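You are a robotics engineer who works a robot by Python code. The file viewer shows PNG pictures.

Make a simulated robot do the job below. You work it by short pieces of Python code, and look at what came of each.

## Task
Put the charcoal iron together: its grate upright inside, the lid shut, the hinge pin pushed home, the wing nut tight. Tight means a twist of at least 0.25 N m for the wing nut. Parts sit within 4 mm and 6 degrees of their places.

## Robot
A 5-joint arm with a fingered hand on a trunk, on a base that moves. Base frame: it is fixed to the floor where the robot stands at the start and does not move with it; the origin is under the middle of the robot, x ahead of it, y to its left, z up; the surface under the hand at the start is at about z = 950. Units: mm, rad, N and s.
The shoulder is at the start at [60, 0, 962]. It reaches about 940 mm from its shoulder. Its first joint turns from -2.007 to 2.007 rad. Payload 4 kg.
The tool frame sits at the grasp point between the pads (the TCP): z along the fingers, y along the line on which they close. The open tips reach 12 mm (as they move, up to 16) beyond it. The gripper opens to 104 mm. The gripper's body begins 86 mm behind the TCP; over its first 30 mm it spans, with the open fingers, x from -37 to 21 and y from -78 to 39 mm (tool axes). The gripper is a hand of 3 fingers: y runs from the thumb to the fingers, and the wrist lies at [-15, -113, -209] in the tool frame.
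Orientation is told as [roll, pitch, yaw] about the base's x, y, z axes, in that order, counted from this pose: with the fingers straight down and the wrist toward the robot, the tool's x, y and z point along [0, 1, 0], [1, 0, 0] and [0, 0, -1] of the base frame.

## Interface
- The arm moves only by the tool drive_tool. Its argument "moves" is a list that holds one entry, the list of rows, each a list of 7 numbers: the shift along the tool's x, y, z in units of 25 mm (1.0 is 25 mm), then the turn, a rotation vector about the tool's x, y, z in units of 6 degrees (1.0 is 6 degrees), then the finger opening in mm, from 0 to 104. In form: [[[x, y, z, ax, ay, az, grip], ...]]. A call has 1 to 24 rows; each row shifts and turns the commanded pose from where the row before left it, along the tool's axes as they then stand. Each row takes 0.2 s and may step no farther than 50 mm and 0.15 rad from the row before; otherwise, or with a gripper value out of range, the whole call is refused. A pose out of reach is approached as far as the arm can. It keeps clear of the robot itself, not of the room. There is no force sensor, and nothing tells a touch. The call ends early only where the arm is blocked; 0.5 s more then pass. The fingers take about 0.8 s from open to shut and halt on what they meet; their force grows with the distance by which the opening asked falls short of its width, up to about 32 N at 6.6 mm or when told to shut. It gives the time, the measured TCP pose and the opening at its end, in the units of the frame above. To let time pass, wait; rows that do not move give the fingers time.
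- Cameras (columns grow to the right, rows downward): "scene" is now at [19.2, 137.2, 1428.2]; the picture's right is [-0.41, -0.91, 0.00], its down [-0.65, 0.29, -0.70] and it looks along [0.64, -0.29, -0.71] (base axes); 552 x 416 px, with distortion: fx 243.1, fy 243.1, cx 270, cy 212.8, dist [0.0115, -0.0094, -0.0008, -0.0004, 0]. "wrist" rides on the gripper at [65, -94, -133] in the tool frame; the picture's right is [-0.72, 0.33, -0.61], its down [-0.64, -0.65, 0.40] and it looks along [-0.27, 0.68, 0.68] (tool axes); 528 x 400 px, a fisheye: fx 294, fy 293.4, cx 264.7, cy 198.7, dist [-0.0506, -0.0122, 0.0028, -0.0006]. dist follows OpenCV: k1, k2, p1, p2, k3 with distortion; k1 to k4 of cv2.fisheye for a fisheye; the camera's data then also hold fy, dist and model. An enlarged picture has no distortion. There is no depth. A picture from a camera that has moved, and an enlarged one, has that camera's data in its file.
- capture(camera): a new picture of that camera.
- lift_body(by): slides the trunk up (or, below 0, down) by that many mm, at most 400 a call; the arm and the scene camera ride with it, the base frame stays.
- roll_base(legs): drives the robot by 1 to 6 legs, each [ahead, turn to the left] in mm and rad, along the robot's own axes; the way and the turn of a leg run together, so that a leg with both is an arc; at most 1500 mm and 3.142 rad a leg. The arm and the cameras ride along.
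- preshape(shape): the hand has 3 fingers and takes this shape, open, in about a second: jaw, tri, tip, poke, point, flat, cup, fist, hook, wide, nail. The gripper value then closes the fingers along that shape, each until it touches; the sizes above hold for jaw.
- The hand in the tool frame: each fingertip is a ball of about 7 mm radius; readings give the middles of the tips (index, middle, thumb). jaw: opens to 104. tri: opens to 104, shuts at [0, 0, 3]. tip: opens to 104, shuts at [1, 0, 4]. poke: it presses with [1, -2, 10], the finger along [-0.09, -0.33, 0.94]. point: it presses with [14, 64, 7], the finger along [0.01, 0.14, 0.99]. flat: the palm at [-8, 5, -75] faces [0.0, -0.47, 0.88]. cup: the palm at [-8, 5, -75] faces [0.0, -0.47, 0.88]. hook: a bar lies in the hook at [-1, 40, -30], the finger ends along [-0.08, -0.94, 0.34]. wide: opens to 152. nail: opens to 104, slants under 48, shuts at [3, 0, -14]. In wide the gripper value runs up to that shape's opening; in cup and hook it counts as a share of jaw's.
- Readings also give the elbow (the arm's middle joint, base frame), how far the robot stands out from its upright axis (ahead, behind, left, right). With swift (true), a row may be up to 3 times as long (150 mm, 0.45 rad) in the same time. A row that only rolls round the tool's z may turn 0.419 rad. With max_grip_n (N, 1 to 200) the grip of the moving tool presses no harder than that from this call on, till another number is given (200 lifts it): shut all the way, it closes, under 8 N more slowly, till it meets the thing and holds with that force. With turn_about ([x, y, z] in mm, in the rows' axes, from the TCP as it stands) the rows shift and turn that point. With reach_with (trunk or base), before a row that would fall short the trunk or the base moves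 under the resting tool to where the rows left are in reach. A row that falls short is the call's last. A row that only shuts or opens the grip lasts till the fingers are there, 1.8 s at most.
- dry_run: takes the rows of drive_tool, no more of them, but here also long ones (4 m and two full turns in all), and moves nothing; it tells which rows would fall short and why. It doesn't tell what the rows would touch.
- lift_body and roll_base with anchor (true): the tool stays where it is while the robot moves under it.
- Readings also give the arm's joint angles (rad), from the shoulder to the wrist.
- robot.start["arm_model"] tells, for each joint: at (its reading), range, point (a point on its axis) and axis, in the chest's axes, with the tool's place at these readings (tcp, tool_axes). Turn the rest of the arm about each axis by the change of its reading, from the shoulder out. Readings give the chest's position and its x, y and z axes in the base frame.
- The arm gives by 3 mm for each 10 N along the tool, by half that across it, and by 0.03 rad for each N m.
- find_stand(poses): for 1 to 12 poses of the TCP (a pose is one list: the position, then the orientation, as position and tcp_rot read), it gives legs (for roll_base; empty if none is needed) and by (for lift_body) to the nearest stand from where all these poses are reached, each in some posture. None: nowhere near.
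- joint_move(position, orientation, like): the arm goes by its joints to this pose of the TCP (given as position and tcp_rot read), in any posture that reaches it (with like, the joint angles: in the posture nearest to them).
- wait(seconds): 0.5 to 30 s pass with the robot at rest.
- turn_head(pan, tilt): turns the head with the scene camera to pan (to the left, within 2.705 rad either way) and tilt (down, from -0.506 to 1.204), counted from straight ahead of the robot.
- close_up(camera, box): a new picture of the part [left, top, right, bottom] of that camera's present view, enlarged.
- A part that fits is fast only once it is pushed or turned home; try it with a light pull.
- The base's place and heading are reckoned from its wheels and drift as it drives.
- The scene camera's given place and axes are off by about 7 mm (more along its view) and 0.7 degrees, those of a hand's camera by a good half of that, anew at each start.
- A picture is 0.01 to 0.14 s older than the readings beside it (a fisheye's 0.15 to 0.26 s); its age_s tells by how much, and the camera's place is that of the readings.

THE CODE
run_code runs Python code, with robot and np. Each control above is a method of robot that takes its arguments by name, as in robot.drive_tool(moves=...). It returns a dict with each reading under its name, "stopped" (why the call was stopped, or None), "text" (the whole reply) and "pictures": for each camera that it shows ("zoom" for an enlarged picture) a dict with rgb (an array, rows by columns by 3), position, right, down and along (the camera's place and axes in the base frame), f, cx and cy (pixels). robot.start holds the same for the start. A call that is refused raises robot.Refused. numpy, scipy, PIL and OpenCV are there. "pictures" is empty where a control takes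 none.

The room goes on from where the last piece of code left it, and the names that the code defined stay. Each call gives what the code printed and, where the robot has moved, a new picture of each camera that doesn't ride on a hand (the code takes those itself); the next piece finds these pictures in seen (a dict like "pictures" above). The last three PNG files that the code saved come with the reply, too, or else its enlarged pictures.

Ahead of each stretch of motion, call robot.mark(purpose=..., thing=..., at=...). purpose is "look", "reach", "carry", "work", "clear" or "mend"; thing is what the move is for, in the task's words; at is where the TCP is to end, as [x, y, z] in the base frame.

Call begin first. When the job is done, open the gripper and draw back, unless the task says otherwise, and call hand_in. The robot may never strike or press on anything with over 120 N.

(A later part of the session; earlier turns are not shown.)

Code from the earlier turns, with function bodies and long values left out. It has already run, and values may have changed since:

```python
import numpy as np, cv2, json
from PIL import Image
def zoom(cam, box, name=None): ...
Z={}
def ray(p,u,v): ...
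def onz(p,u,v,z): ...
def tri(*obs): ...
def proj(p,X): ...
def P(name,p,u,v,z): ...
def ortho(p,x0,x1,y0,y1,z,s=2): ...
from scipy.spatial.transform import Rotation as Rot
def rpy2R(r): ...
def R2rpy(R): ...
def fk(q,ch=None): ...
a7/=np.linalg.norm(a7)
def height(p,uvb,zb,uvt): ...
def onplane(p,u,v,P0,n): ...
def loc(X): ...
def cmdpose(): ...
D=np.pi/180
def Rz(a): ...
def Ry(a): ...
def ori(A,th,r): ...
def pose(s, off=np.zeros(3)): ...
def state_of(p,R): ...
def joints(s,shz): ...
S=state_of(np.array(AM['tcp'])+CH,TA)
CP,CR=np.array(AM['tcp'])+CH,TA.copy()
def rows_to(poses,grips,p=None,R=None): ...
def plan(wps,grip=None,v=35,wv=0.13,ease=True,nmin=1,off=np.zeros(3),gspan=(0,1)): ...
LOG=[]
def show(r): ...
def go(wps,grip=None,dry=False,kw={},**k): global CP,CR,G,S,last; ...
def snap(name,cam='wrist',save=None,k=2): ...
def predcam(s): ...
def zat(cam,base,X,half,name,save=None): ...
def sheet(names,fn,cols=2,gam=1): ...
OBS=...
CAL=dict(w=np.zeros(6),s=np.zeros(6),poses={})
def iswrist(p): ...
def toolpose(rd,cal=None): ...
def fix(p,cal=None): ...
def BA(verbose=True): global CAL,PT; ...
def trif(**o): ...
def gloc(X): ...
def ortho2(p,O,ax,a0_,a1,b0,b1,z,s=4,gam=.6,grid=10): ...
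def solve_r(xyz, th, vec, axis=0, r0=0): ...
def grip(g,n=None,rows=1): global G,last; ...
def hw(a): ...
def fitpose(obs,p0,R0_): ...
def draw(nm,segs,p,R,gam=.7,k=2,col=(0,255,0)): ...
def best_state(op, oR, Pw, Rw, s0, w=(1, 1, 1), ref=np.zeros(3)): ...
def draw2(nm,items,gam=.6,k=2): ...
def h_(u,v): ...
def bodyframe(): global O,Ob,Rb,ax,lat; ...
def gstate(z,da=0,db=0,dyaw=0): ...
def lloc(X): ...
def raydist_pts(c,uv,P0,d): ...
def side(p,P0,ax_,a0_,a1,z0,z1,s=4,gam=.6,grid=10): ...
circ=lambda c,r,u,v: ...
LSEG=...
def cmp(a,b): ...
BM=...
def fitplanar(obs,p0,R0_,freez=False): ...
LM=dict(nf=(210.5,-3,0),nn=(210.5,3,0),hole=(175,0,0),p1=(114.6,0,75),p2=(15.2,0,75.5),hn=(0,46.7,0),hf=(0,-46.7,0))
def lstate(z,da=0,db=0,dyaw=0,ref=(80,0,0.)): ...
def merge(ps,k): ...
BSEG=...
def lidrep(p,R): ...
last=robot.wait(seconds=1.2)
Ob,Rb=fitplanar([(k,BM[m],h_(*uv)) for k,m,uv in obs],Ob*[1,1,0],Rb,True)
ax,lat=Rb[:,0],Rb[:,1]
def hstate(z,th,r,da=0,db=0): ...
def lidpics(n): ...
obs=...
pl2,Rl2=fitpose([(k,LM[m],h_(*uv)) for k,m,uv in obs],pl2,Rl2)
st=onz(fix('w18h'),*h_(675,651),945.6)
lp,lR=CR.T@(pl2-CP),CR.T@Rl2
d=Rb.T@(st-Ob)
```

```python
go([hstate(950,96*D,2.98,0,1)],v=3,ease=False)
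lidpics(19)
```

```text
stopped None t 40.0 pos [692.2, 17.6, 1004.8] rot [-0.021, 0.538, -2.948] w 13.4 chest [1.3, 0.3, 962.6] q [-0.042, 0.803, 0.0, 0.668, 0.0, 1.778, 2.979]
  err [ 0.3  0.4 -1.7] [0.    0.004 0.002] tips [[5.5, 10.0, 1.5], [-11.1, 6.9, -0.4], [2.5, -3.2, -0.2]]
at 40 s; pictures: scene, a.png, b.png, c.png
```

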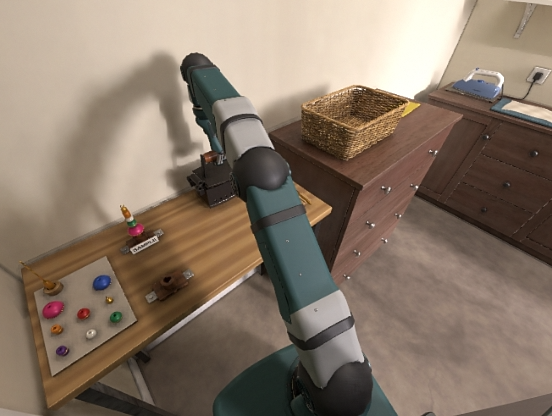

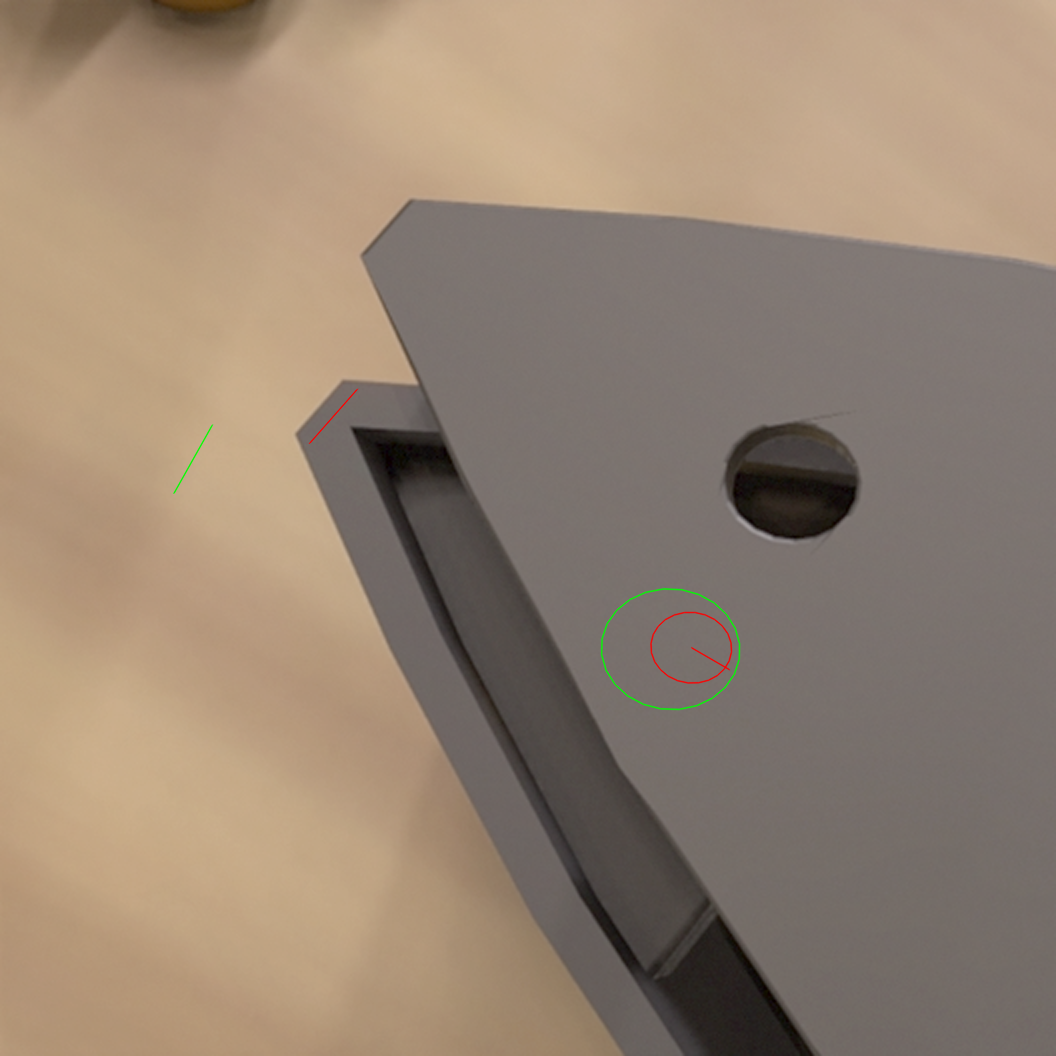

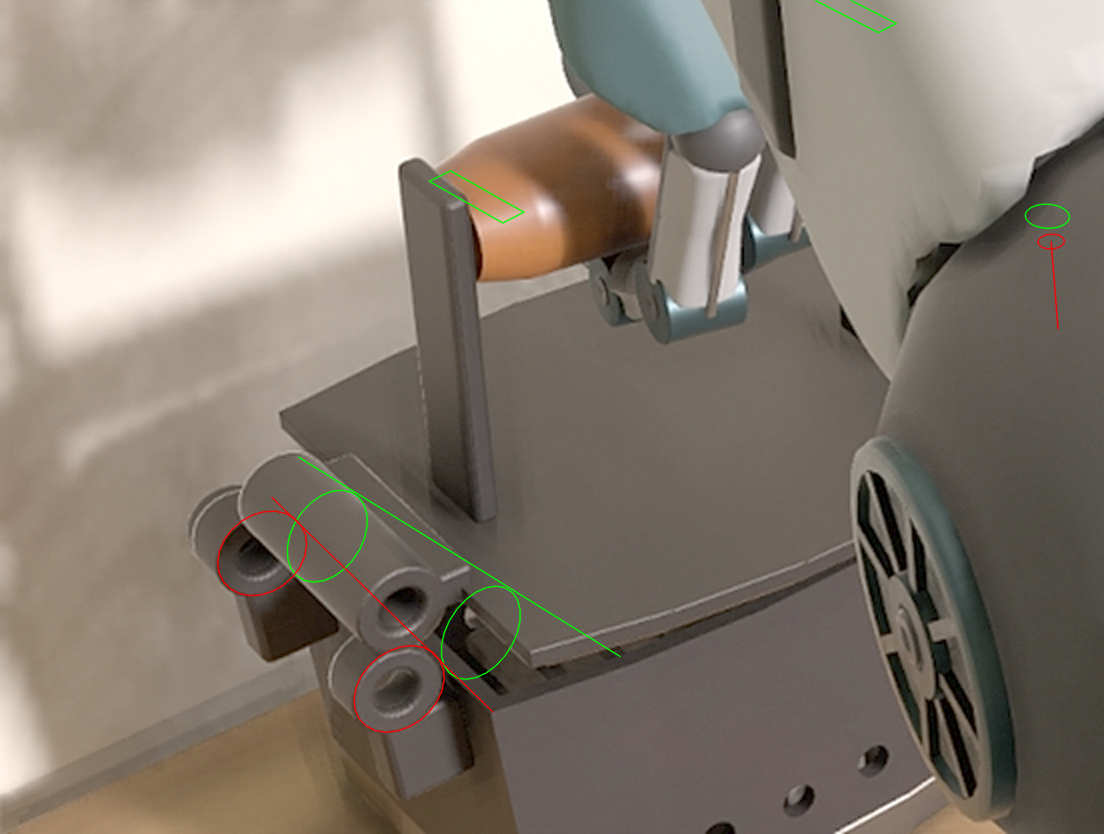

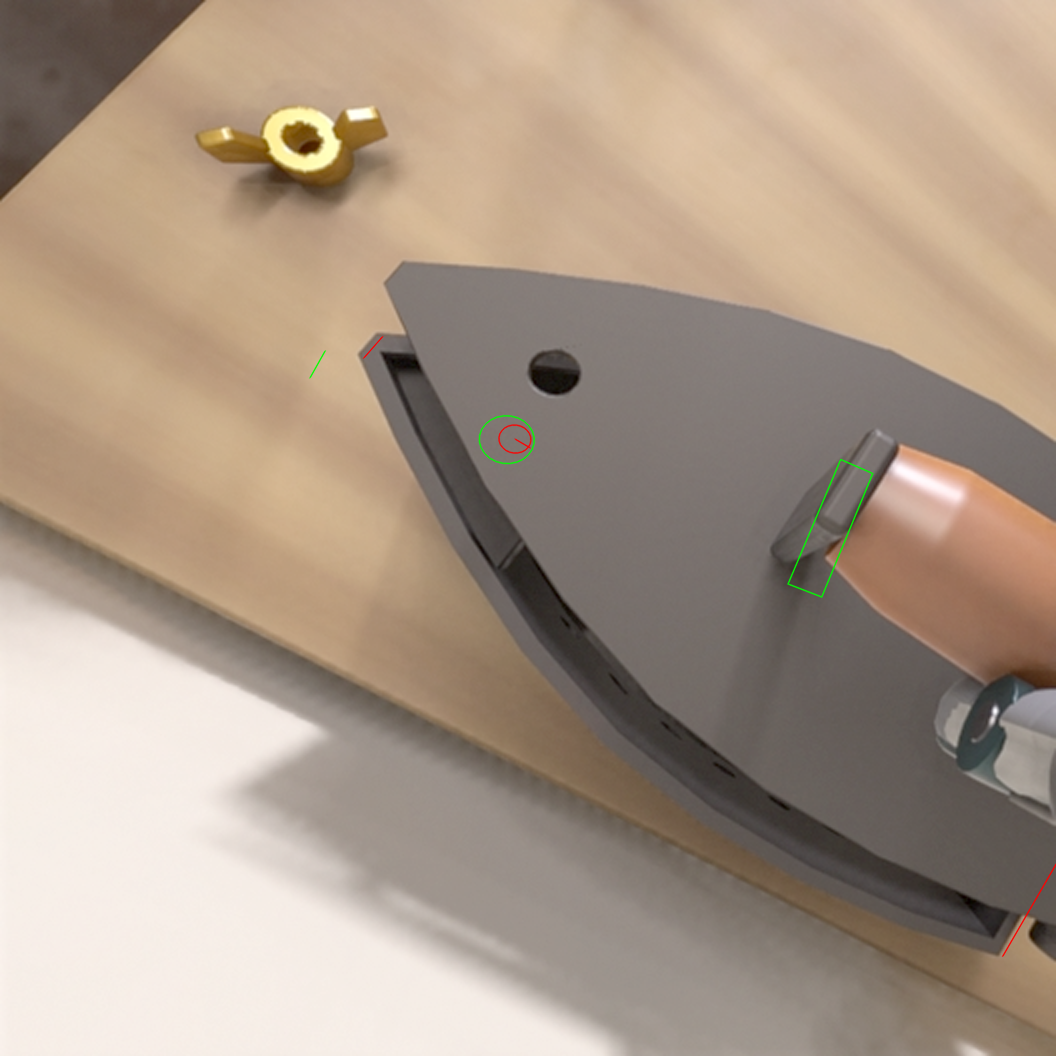

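```python
obs=[('w19h','nf',(412,199)),('w19h','nn',(361,256)),('w19h','hole',(792,481)),('w19n','p1',(858,482)),('s19g','hn',(279,411)),('s19g','hf',(533,654)),('s19g','kn',(401,609)),('s19g','p2',(433,182))]
pl2,Rl2=fitpose([(k,LM[m],h_(*uv)) for k,m,uv in obs],pl2,Rl2); lidrep(pl2,Rl2)
lp,lR=CR.T@(pl2-CP),CR.T@Rl2; print('handle centre in tool',lp+lR@[65,0,65.3])
s=hstate(956,96*D,2.99,0,.8); p,R,A=pose(s); print(s,joints(s,962)); lidrep(p+R@lp,R@lR)
s=hstate(956,95*D,2.99,0,.8); p,R,A=pose(s); print(s,joints(s,962)); lidrep(p+R@lp,R@lR)
```

```text
res [-0.1 -0.2  0.1 -0.9  0.6  2.9  0.6  2.   3.4 -0.9 -1.2 -1.1  1.5  0.2  2.9  0.6]
hole [176.08  -15.586 946.877] knuckle [-11.646 -19.82  961.08 ] rot [4.223 3.763 1.107]
handle centre in tool [  0.375   7.643 -20.442]
[ 707.42    23.002 1015.468    1.676    2.99 ] ('far', 699)
hole [175.    0.8 956. ] knuckle [-12.747  -3.161 970.014] rot [4.21  3.702 1.027]
[ 706.368   22.949 1015.197    1.658    2.99 ] (array([-0.05,  0.93,  0.42,  1.89,  2.99]), 694)
hole [175.    0.8 956. ] knuckle [-12.803  -3.391 969.17 ] rot [5.179 3.458 1.067]
at 40 s; pictures: none, as the robot has not moved
```

```python
s=hstate(957,95*D,2.99,0,.8)
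go([[S[0]+1,S[1],S[2]+8,95.5*D,2.985],s],v=7,kw=dict(max_grip_n=12))
last=robot.lift_body(by=100,anchor=True); LOG.append(last); show(last)
f0,Rc=cmdpose(); print(f0-Rc@np.array(last['fingertips']).mean(0)-CP,Rot.from_matrix(Rc@CR.T).as_rotvec())
lidpics(20)
```

```text
stopped None t 41.7 pos [704.5, 23.6, 1015.1] rot [-0.017, 0.554, -2.947] w 14.1 chest [1.3, 0.3, 962.6] q [-0.049, 0.92, 0.0, 0.429, 0.0, 1.887, 2.988]
  err [-1.9  0.7 -1.1] [0.    0.006 0.002] tips [[6.9, 10.9, 3.5], [-10.0, 11.5, 2.0], [1.8, -7.9, 0.9]]
stopped None t 43.9 pos [704.7, 23.6, 1014.7] rot [-0.017, 0.557, -2.949] w 13.3 chest [0.5, -0.2, 1064.3] q [-0.049, 0.817, 0.0, 0.902, 0.0, 1.511, 2.988]
  err [-1.7  0.7 -1.5] [0.001 0.003 0.   ] tips [[5.3, 12.1, 2.7], [-10.0, 11.5, 2.0], [0.8, -7.5, 2.0]]
[-0.464 -0.61  -0.476] [0.    0.001 0.   ]
at 44 s; pictures: scene, a.png, b.png, c.png
```

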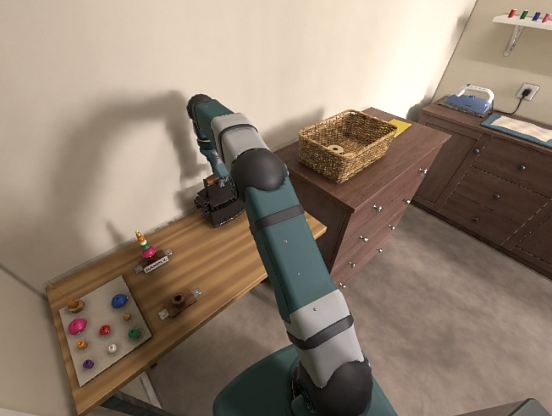

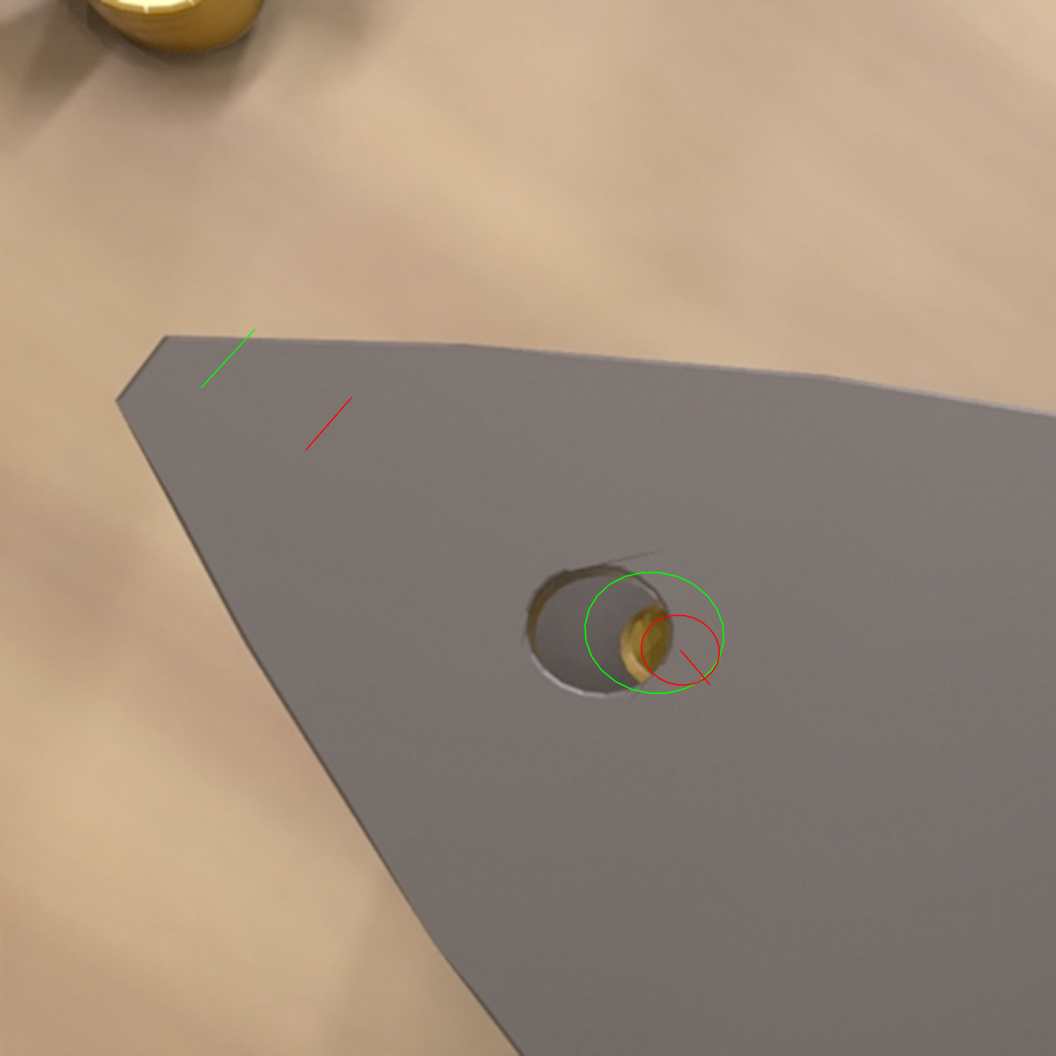

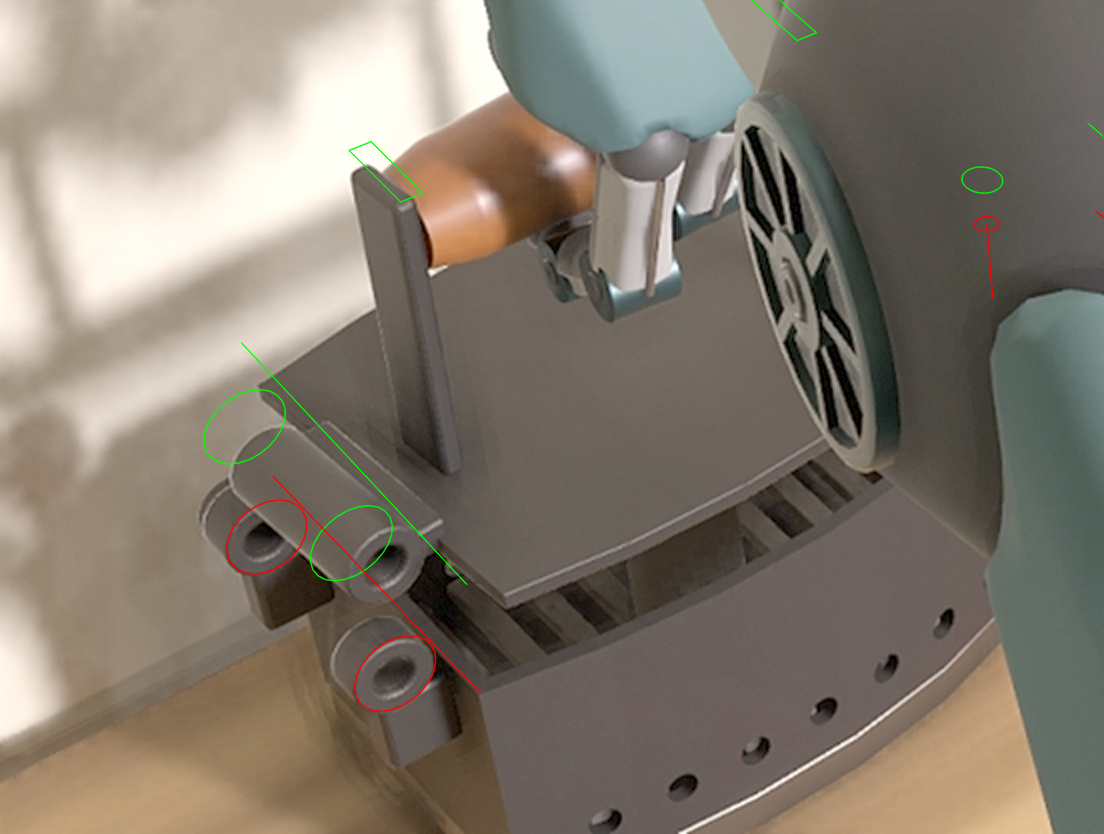

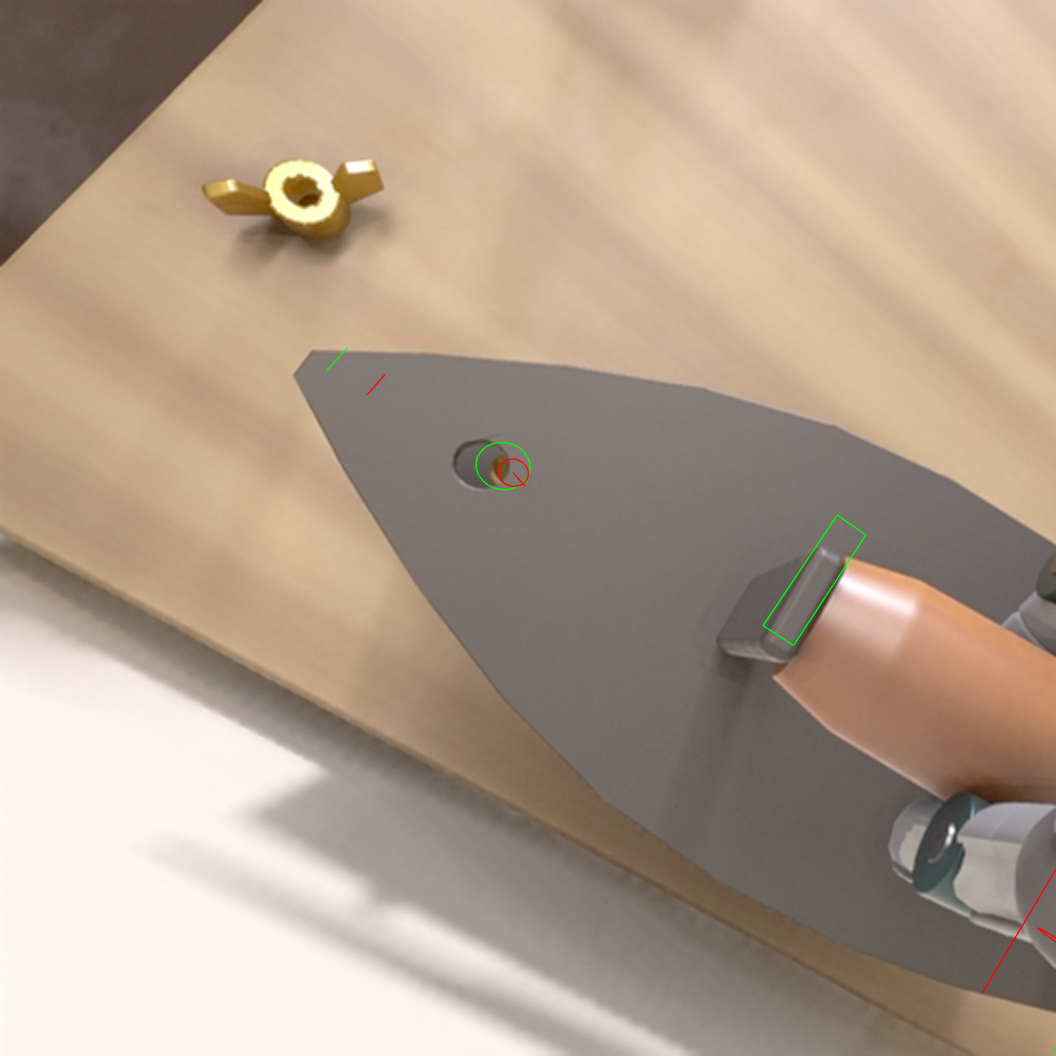

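```python
zat('wrist',Z['w20'],CP+CR@(lp+lR@[0,40,0]),50,'w20k'); Image.fromarray(draw2('w20k',[],gam=.6)).save('a.png')
obs=[('w20h','nf',(165,335)),('w20h','nn',(116,401)),('w20h','hole',(600,630)),('w20n','p1',(807,598)),('s20g','hn',(259,386)),('s20g','hf',(505,595)),('s20g','kn',(386,563)),('s20g','p2',(384,187))]
pl2,Rl2=fitpose([(k,LM[m],h_(*uv)) for k,m,uv in obs],pl2,Rl2); lidrep(pl2,Rl2)
st=onz(fix('w20h'),*h_(672,643),945.6); print('stud',Rb.T@(st-Ob))
lp,lR=CR.T@(pl2-CP),CR.T@Rl2; print('handle centre in tool',lp+lR@[65,0,65.3])
s=hstate(950,95*D,2.995,0,.8); p,R,A=pose(s); print(s,joints(s,1062)); lidrep(p+R@lp,R@lR)
```

```text
res [ 0.1 -0.1 -0.4 -0.8  1.1  1.4 -0.1  2.1  1.  -2.8  0.   0.1  0.5  0.9  2.8  0. ]
hole [177.453   3.154 959.925] knuckle [-10.257 -10.82  965.449] rot [1.881 1.143 4.218]
stud [175.679  -0.055 946.575]
handle centre in tool [  0.218   7.912 -19.192]
[ 703.597   24.697 1006.226    1.658    2.995] (array([-0.05,  0.81,  0.93,  1.48,  3.  ]), 653)
hole [175.    0.8 950. ] knuckle [-12.737 -12.841 955.446] rot [1.875 1.118 4.118]
at 44 s; pictures: a.png
```

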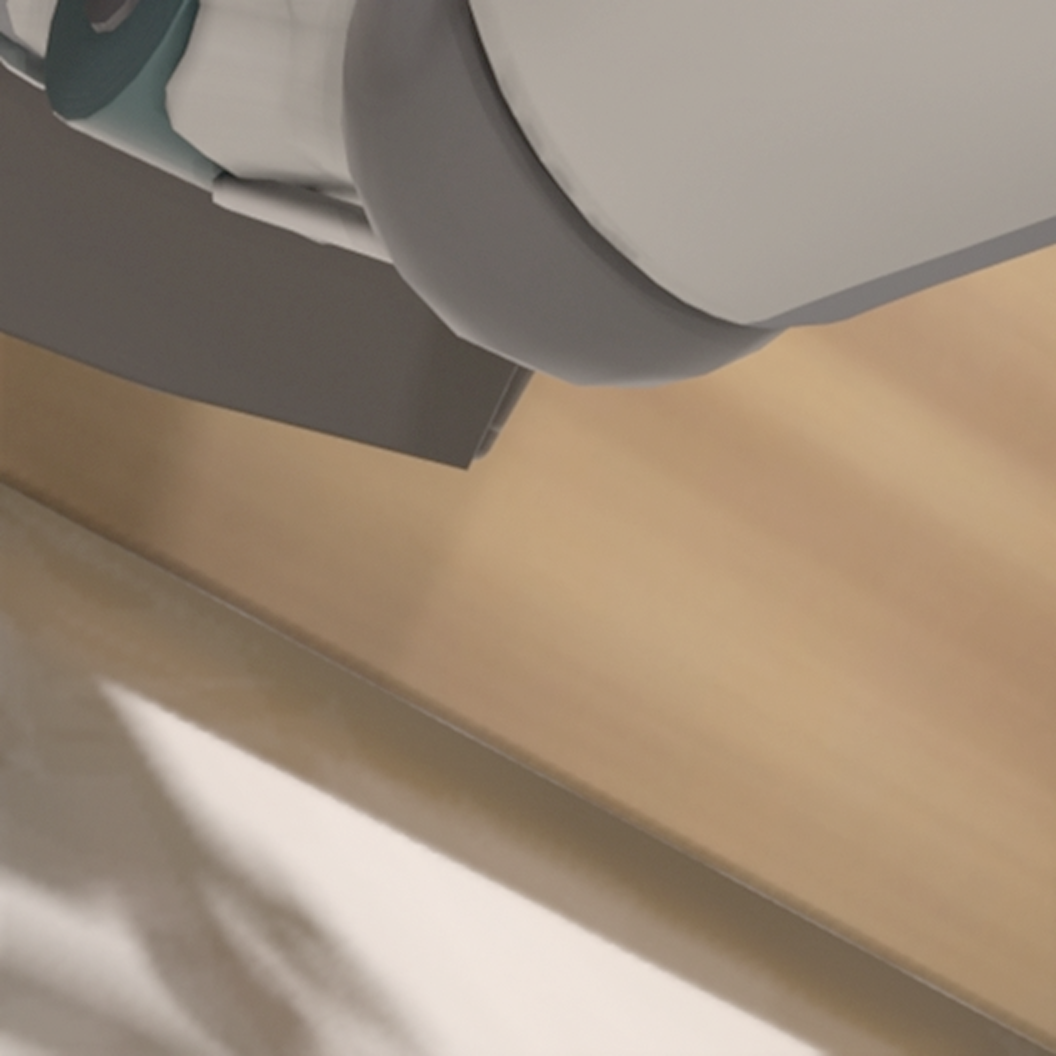

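```python
s=hstate(951,96.5*D,2.995,0.5,0); p,R,A=pose(s); print(s-S); lidrep(p+R@lp,R@lR)
go([s],v=5,wv=.02)
lidpics(21)
```

```text
[-1.788  1.144 -8.509  0.026  0.005]
hole [175.5  -0.  951. ] knuckle [-12.213 -13.293 957.937] rot [0.43  1.519 4.039]
stopped None t 45.5 pos [704.5, 24.6, 1008.0] rot [-0.018, 0.533, -2.949] w 13.3 chest [0.4, -0.1, 1064.3] q [-0.052, 0.841, 0.0, 0.876, 0.0, 1.538, 2.991]
  err [-0.1  0.5  0.3] [-0.001  0.     0.004] tips [[5.3, 12.1, 2.7], [-10.0, 11.5, 2.0], [0.8, -7.5, 2.0]]
at 45 s; pictures: scene, a.png, b.png, c.png
```

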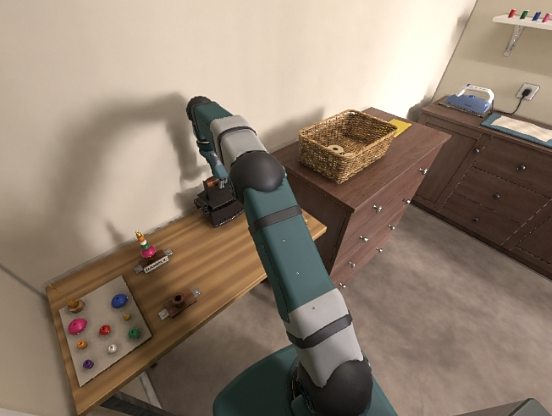

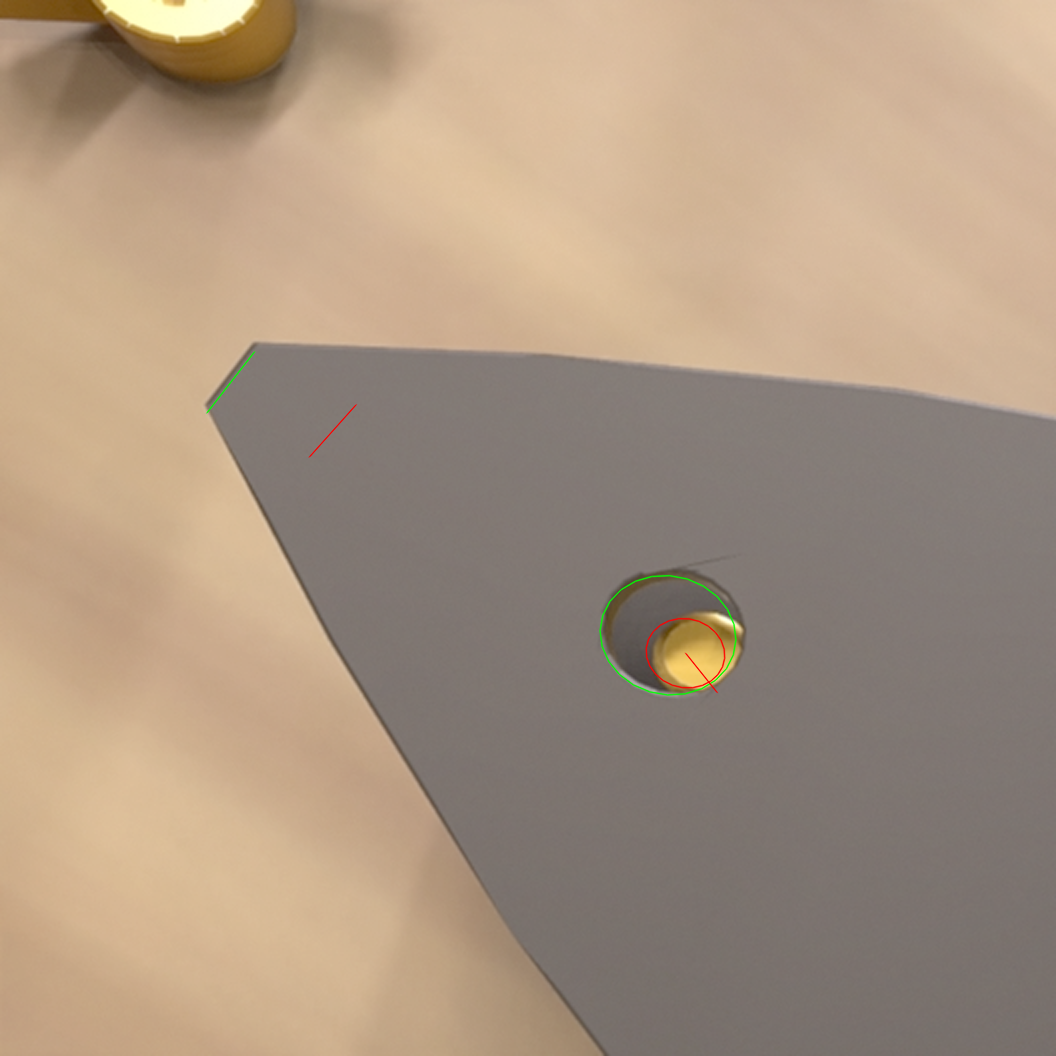

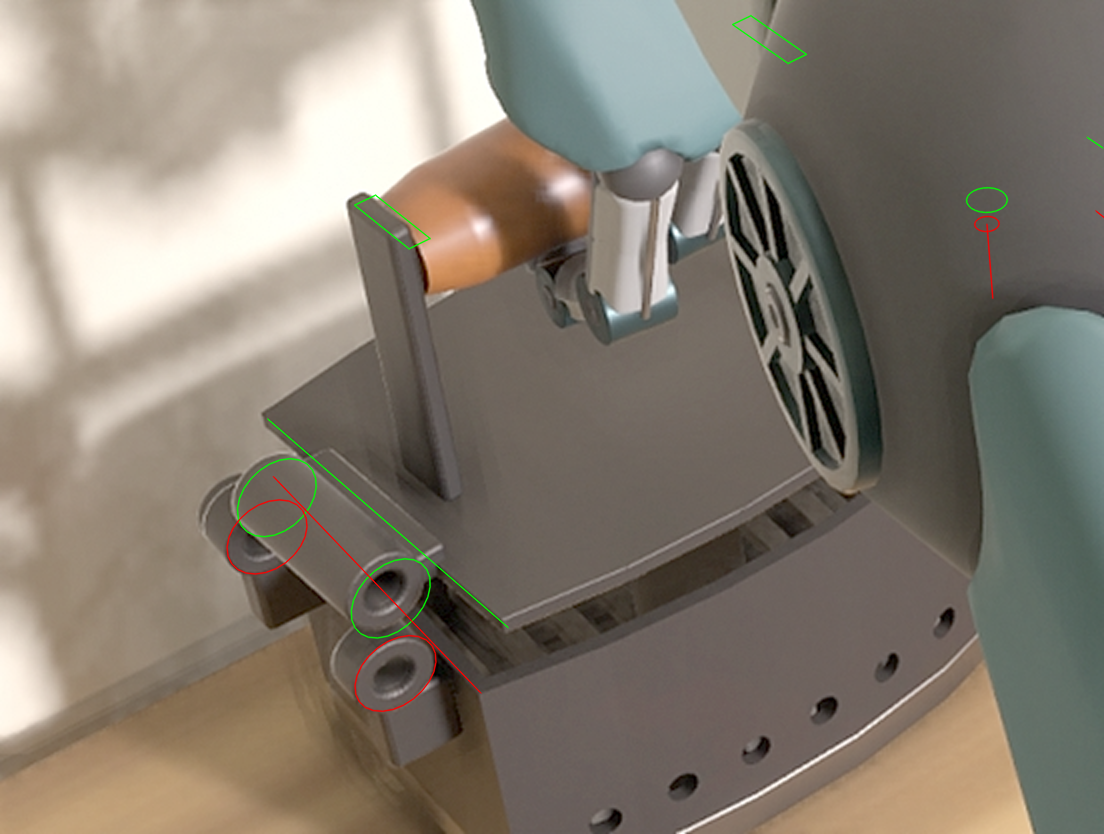

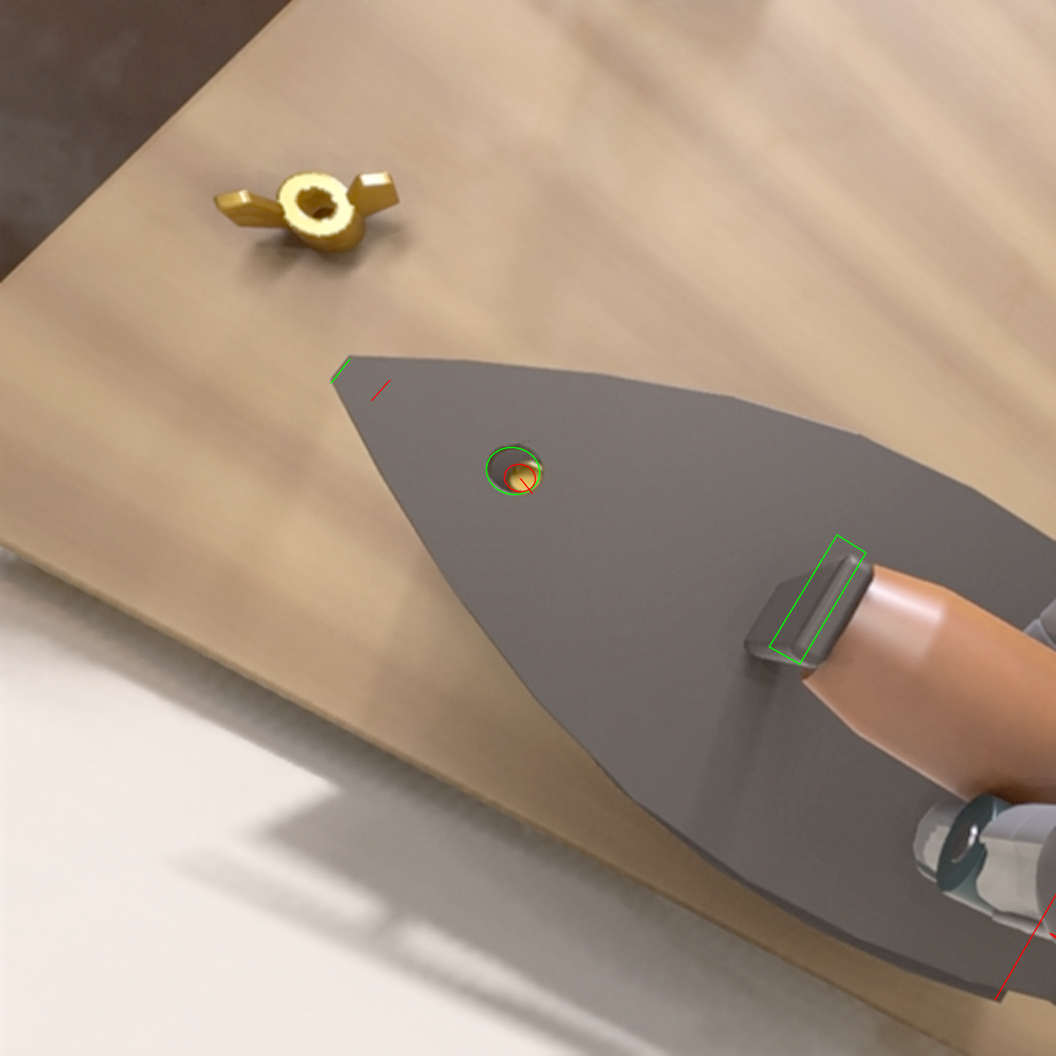

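```python
robot.mark(purpose='carry',thing='lid',at=[710,26,985])
go([hstate(949,96.5*D,2.995,-0.4,0),hstate(943.5,96.5*D,2.995,-0.4,0)],v=3,ease=False)
lidpics(22)
```

```text
stopped None t 46.5 pos [703.7, 25.5, 1001.1] rot [-0.018, 0.533, -2.949] w 13.3 chest [0.3, -0.2, 1064.4] q [-0.054, 0.84, 0.0, 0.901, 0.0, 1.517, 2.993]
  err [-0.5  0.6  0.9] [-0.001  0.     0.002] tips [[6.0, 10.3, 2.3], [-10.0, 11.5, 2.0], [0.8, -7.5, 2.0]]
at 47 s; pictures: scene, a.png, b.png, c.png
```

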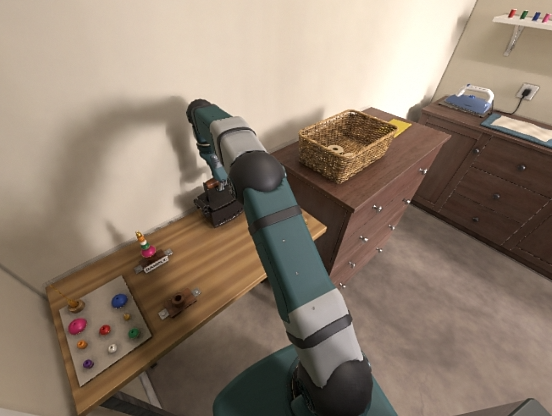

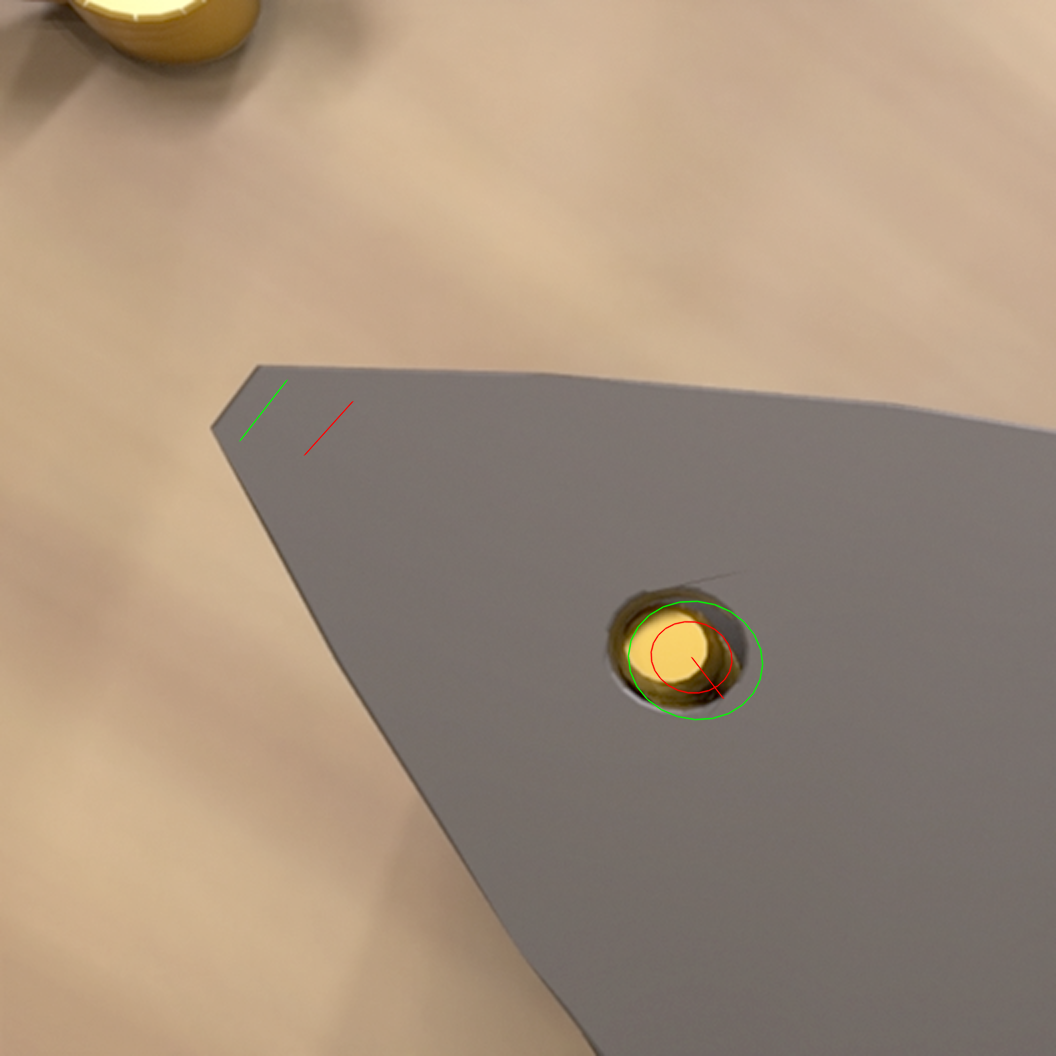

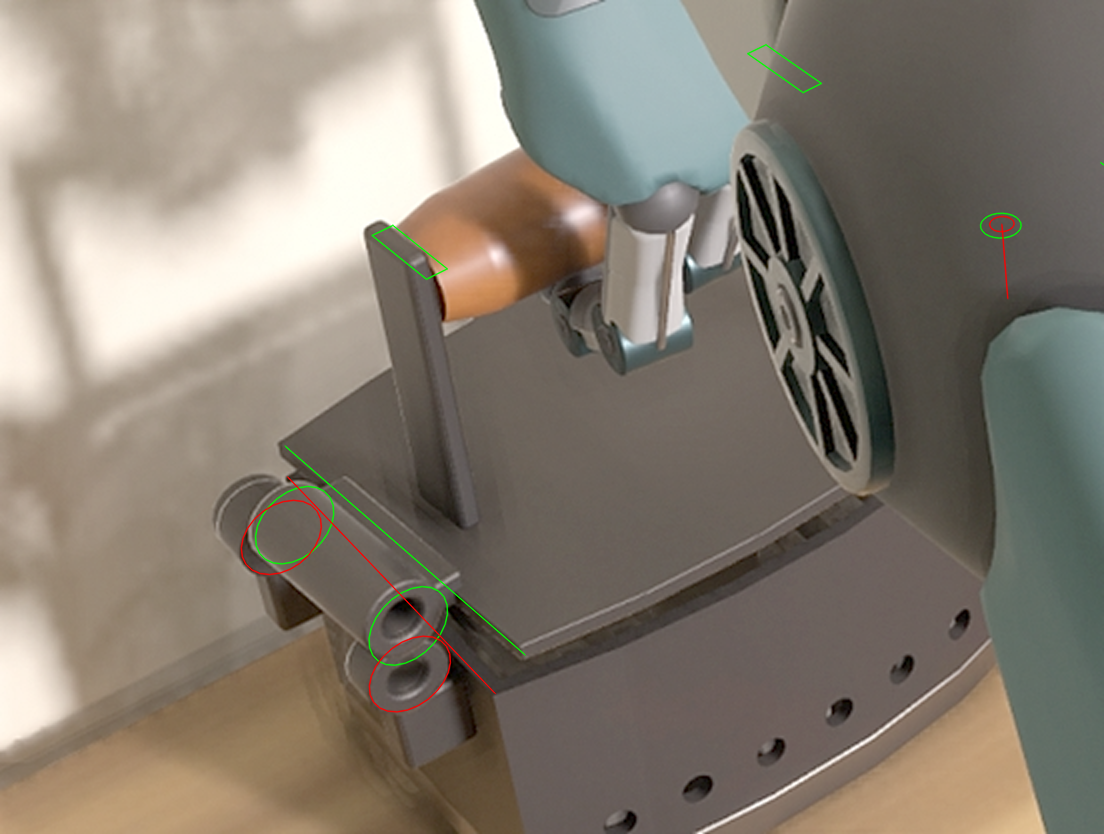

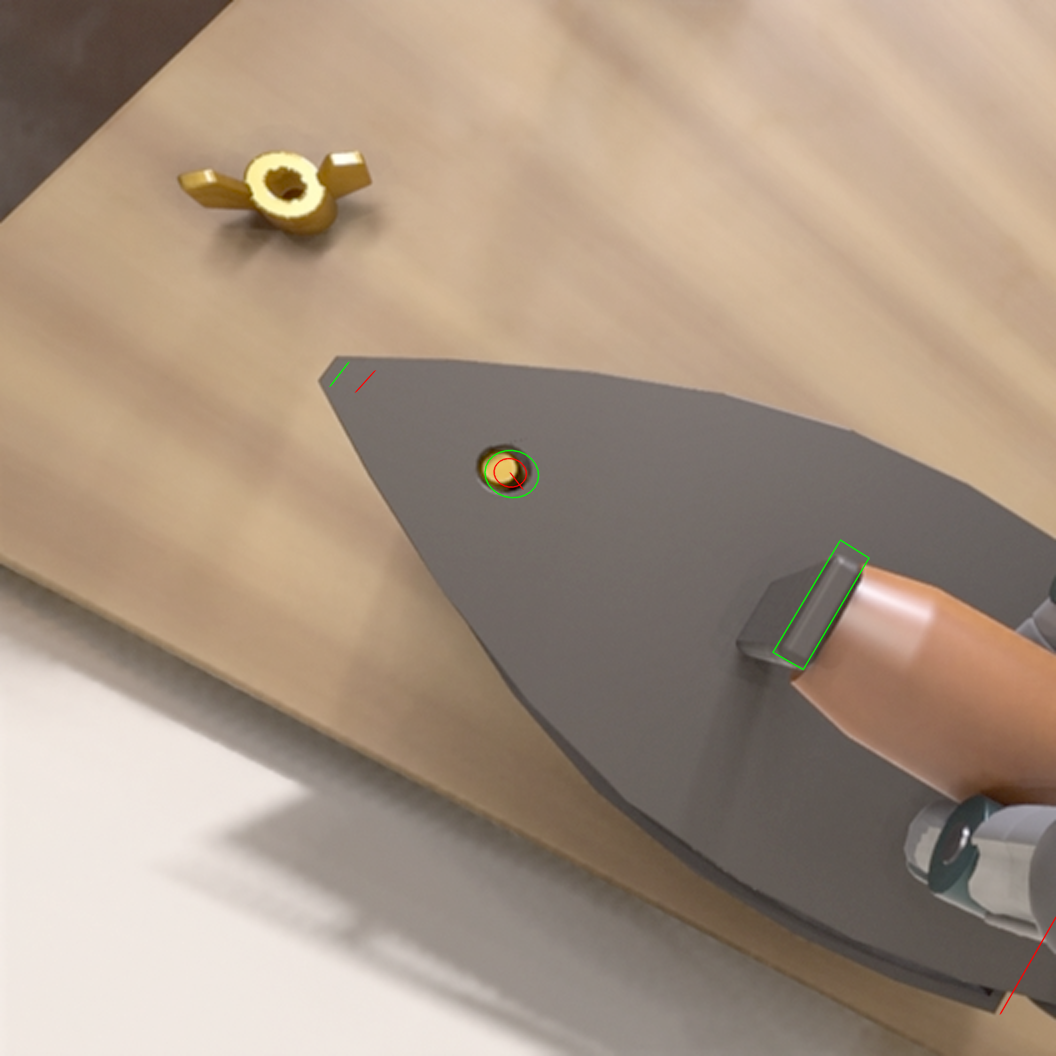

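```python
b=Z['w22'];sc=robot.capture(camera='scene')['pictures']['scene']
zat('wrist',b,CP+CR@(lp+lR@[0,40,0]),50,'w22k'); zat('scene',sc,Ob+[0,0,945],20,'s22k')
Image.fromarray(draw2('w22k',[],gam=.5)).save('a.png');Image.fromarray(draw2('s22k',[],gam=.5)).save('b.png')
```

```text
at 47 s; pictures: a.png, b.png
```

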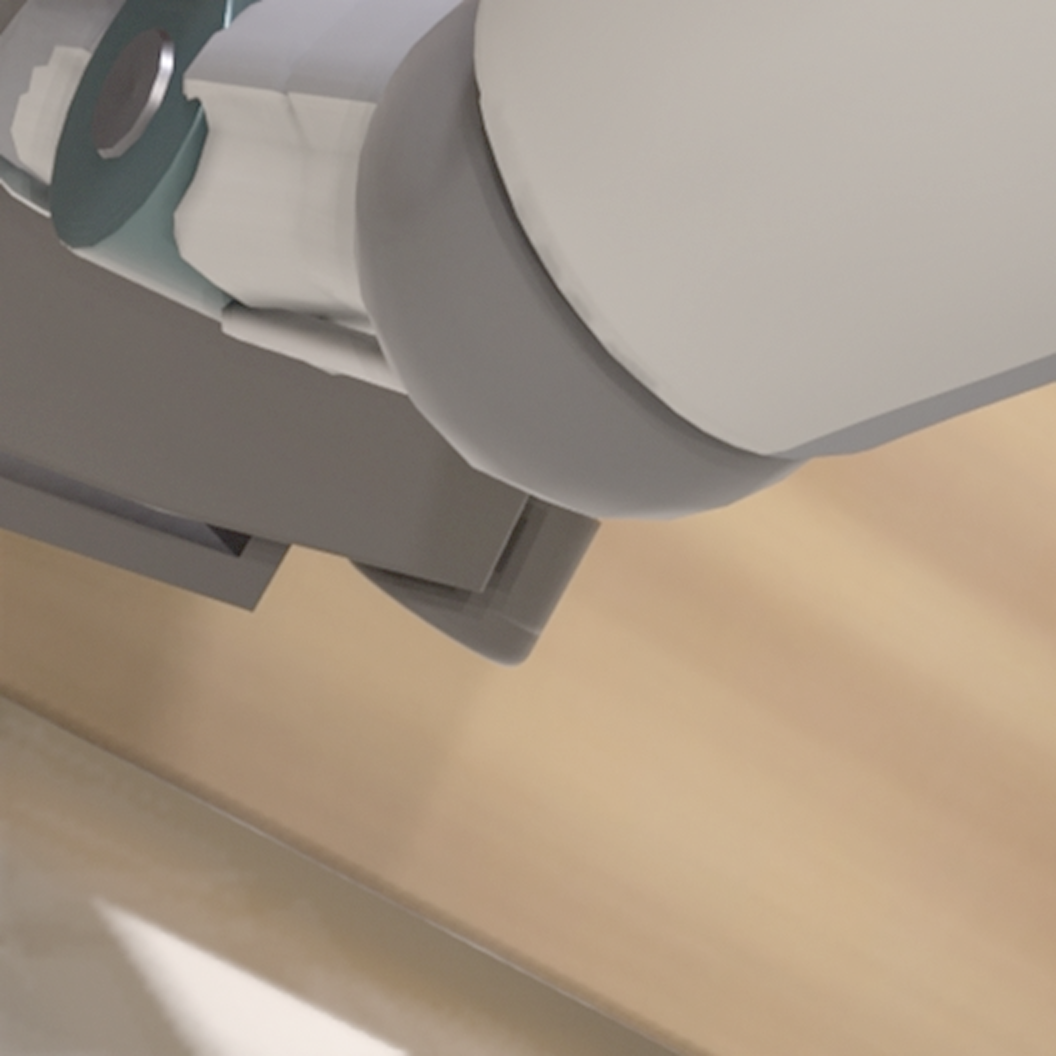

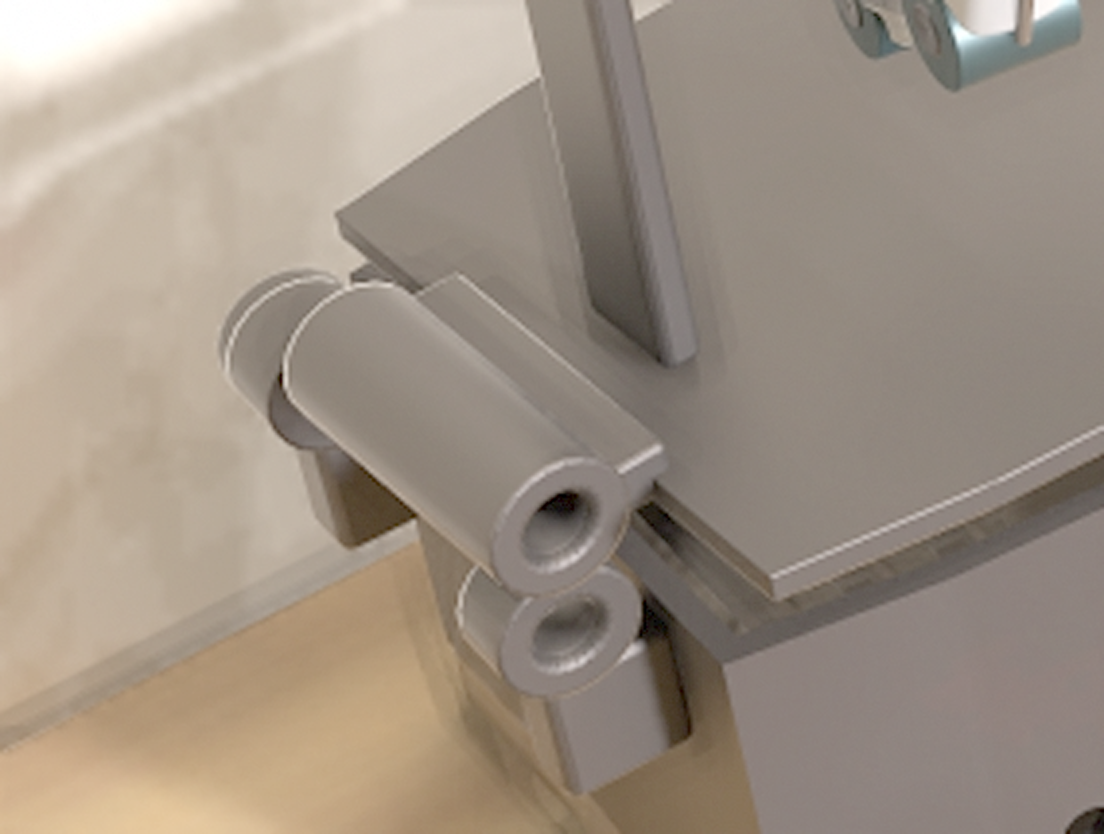

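```python
s0=S.copy()
s1=s0.copy(); s1[:3]+=3*lat+[0,0,-2]
s2=s0.copy(); s2[:3]+=8.3*lat+[0,0,-3]; s2[3]+=.5*D
go([s1,s2],v=2.2,ease=False)
def lidpics(n):
    b=snap('w%d'%n); sc=robot.capture(camera='scene')['pictures']['scene']
    zat('wrist',b,Ob+185*ax+[0,0,945],44,'w%dh'%n);zat('wrist',b,Ob+140*ax+[0,0,965],120,'w%dn'%n); zat('wrist',b,Ob+35*lat+[0,0,945],50,'w%dk'%n); zat('scene',sc,Ob+[0,0,945],20,'s%dk'%n)
    for nm,fn in (('w%dn'%n,'a.png'),('s%dk'%n,'b.png'),('w%dk'%n,'c.png')): Image.fromarray(draw2(nm,[(BSEG,Ob,Rb,(255,0,0))],gam=.6)).save(fn)
lidpics(23)
```

```text
stopped None t 48.0 pos [710.0, 26.6, 997.8] rot [-0.022, 0.52, -2.948] w 10.5 chest [0.2, -0.3, 1064.3] q [-0.056, 0.887, 0.0, 0.824, 0.0, 1.559, 2.993]
  err [-2.1 -0.7  0.6] [0.    0.005 0.002] tips [[6.2, 12.2, 2.5], [-10.0, 9.8, 1.7], [1.7, -7.8, 2.6]]
at 48 s; pictures: scene, a.png, b.png, c.png
```

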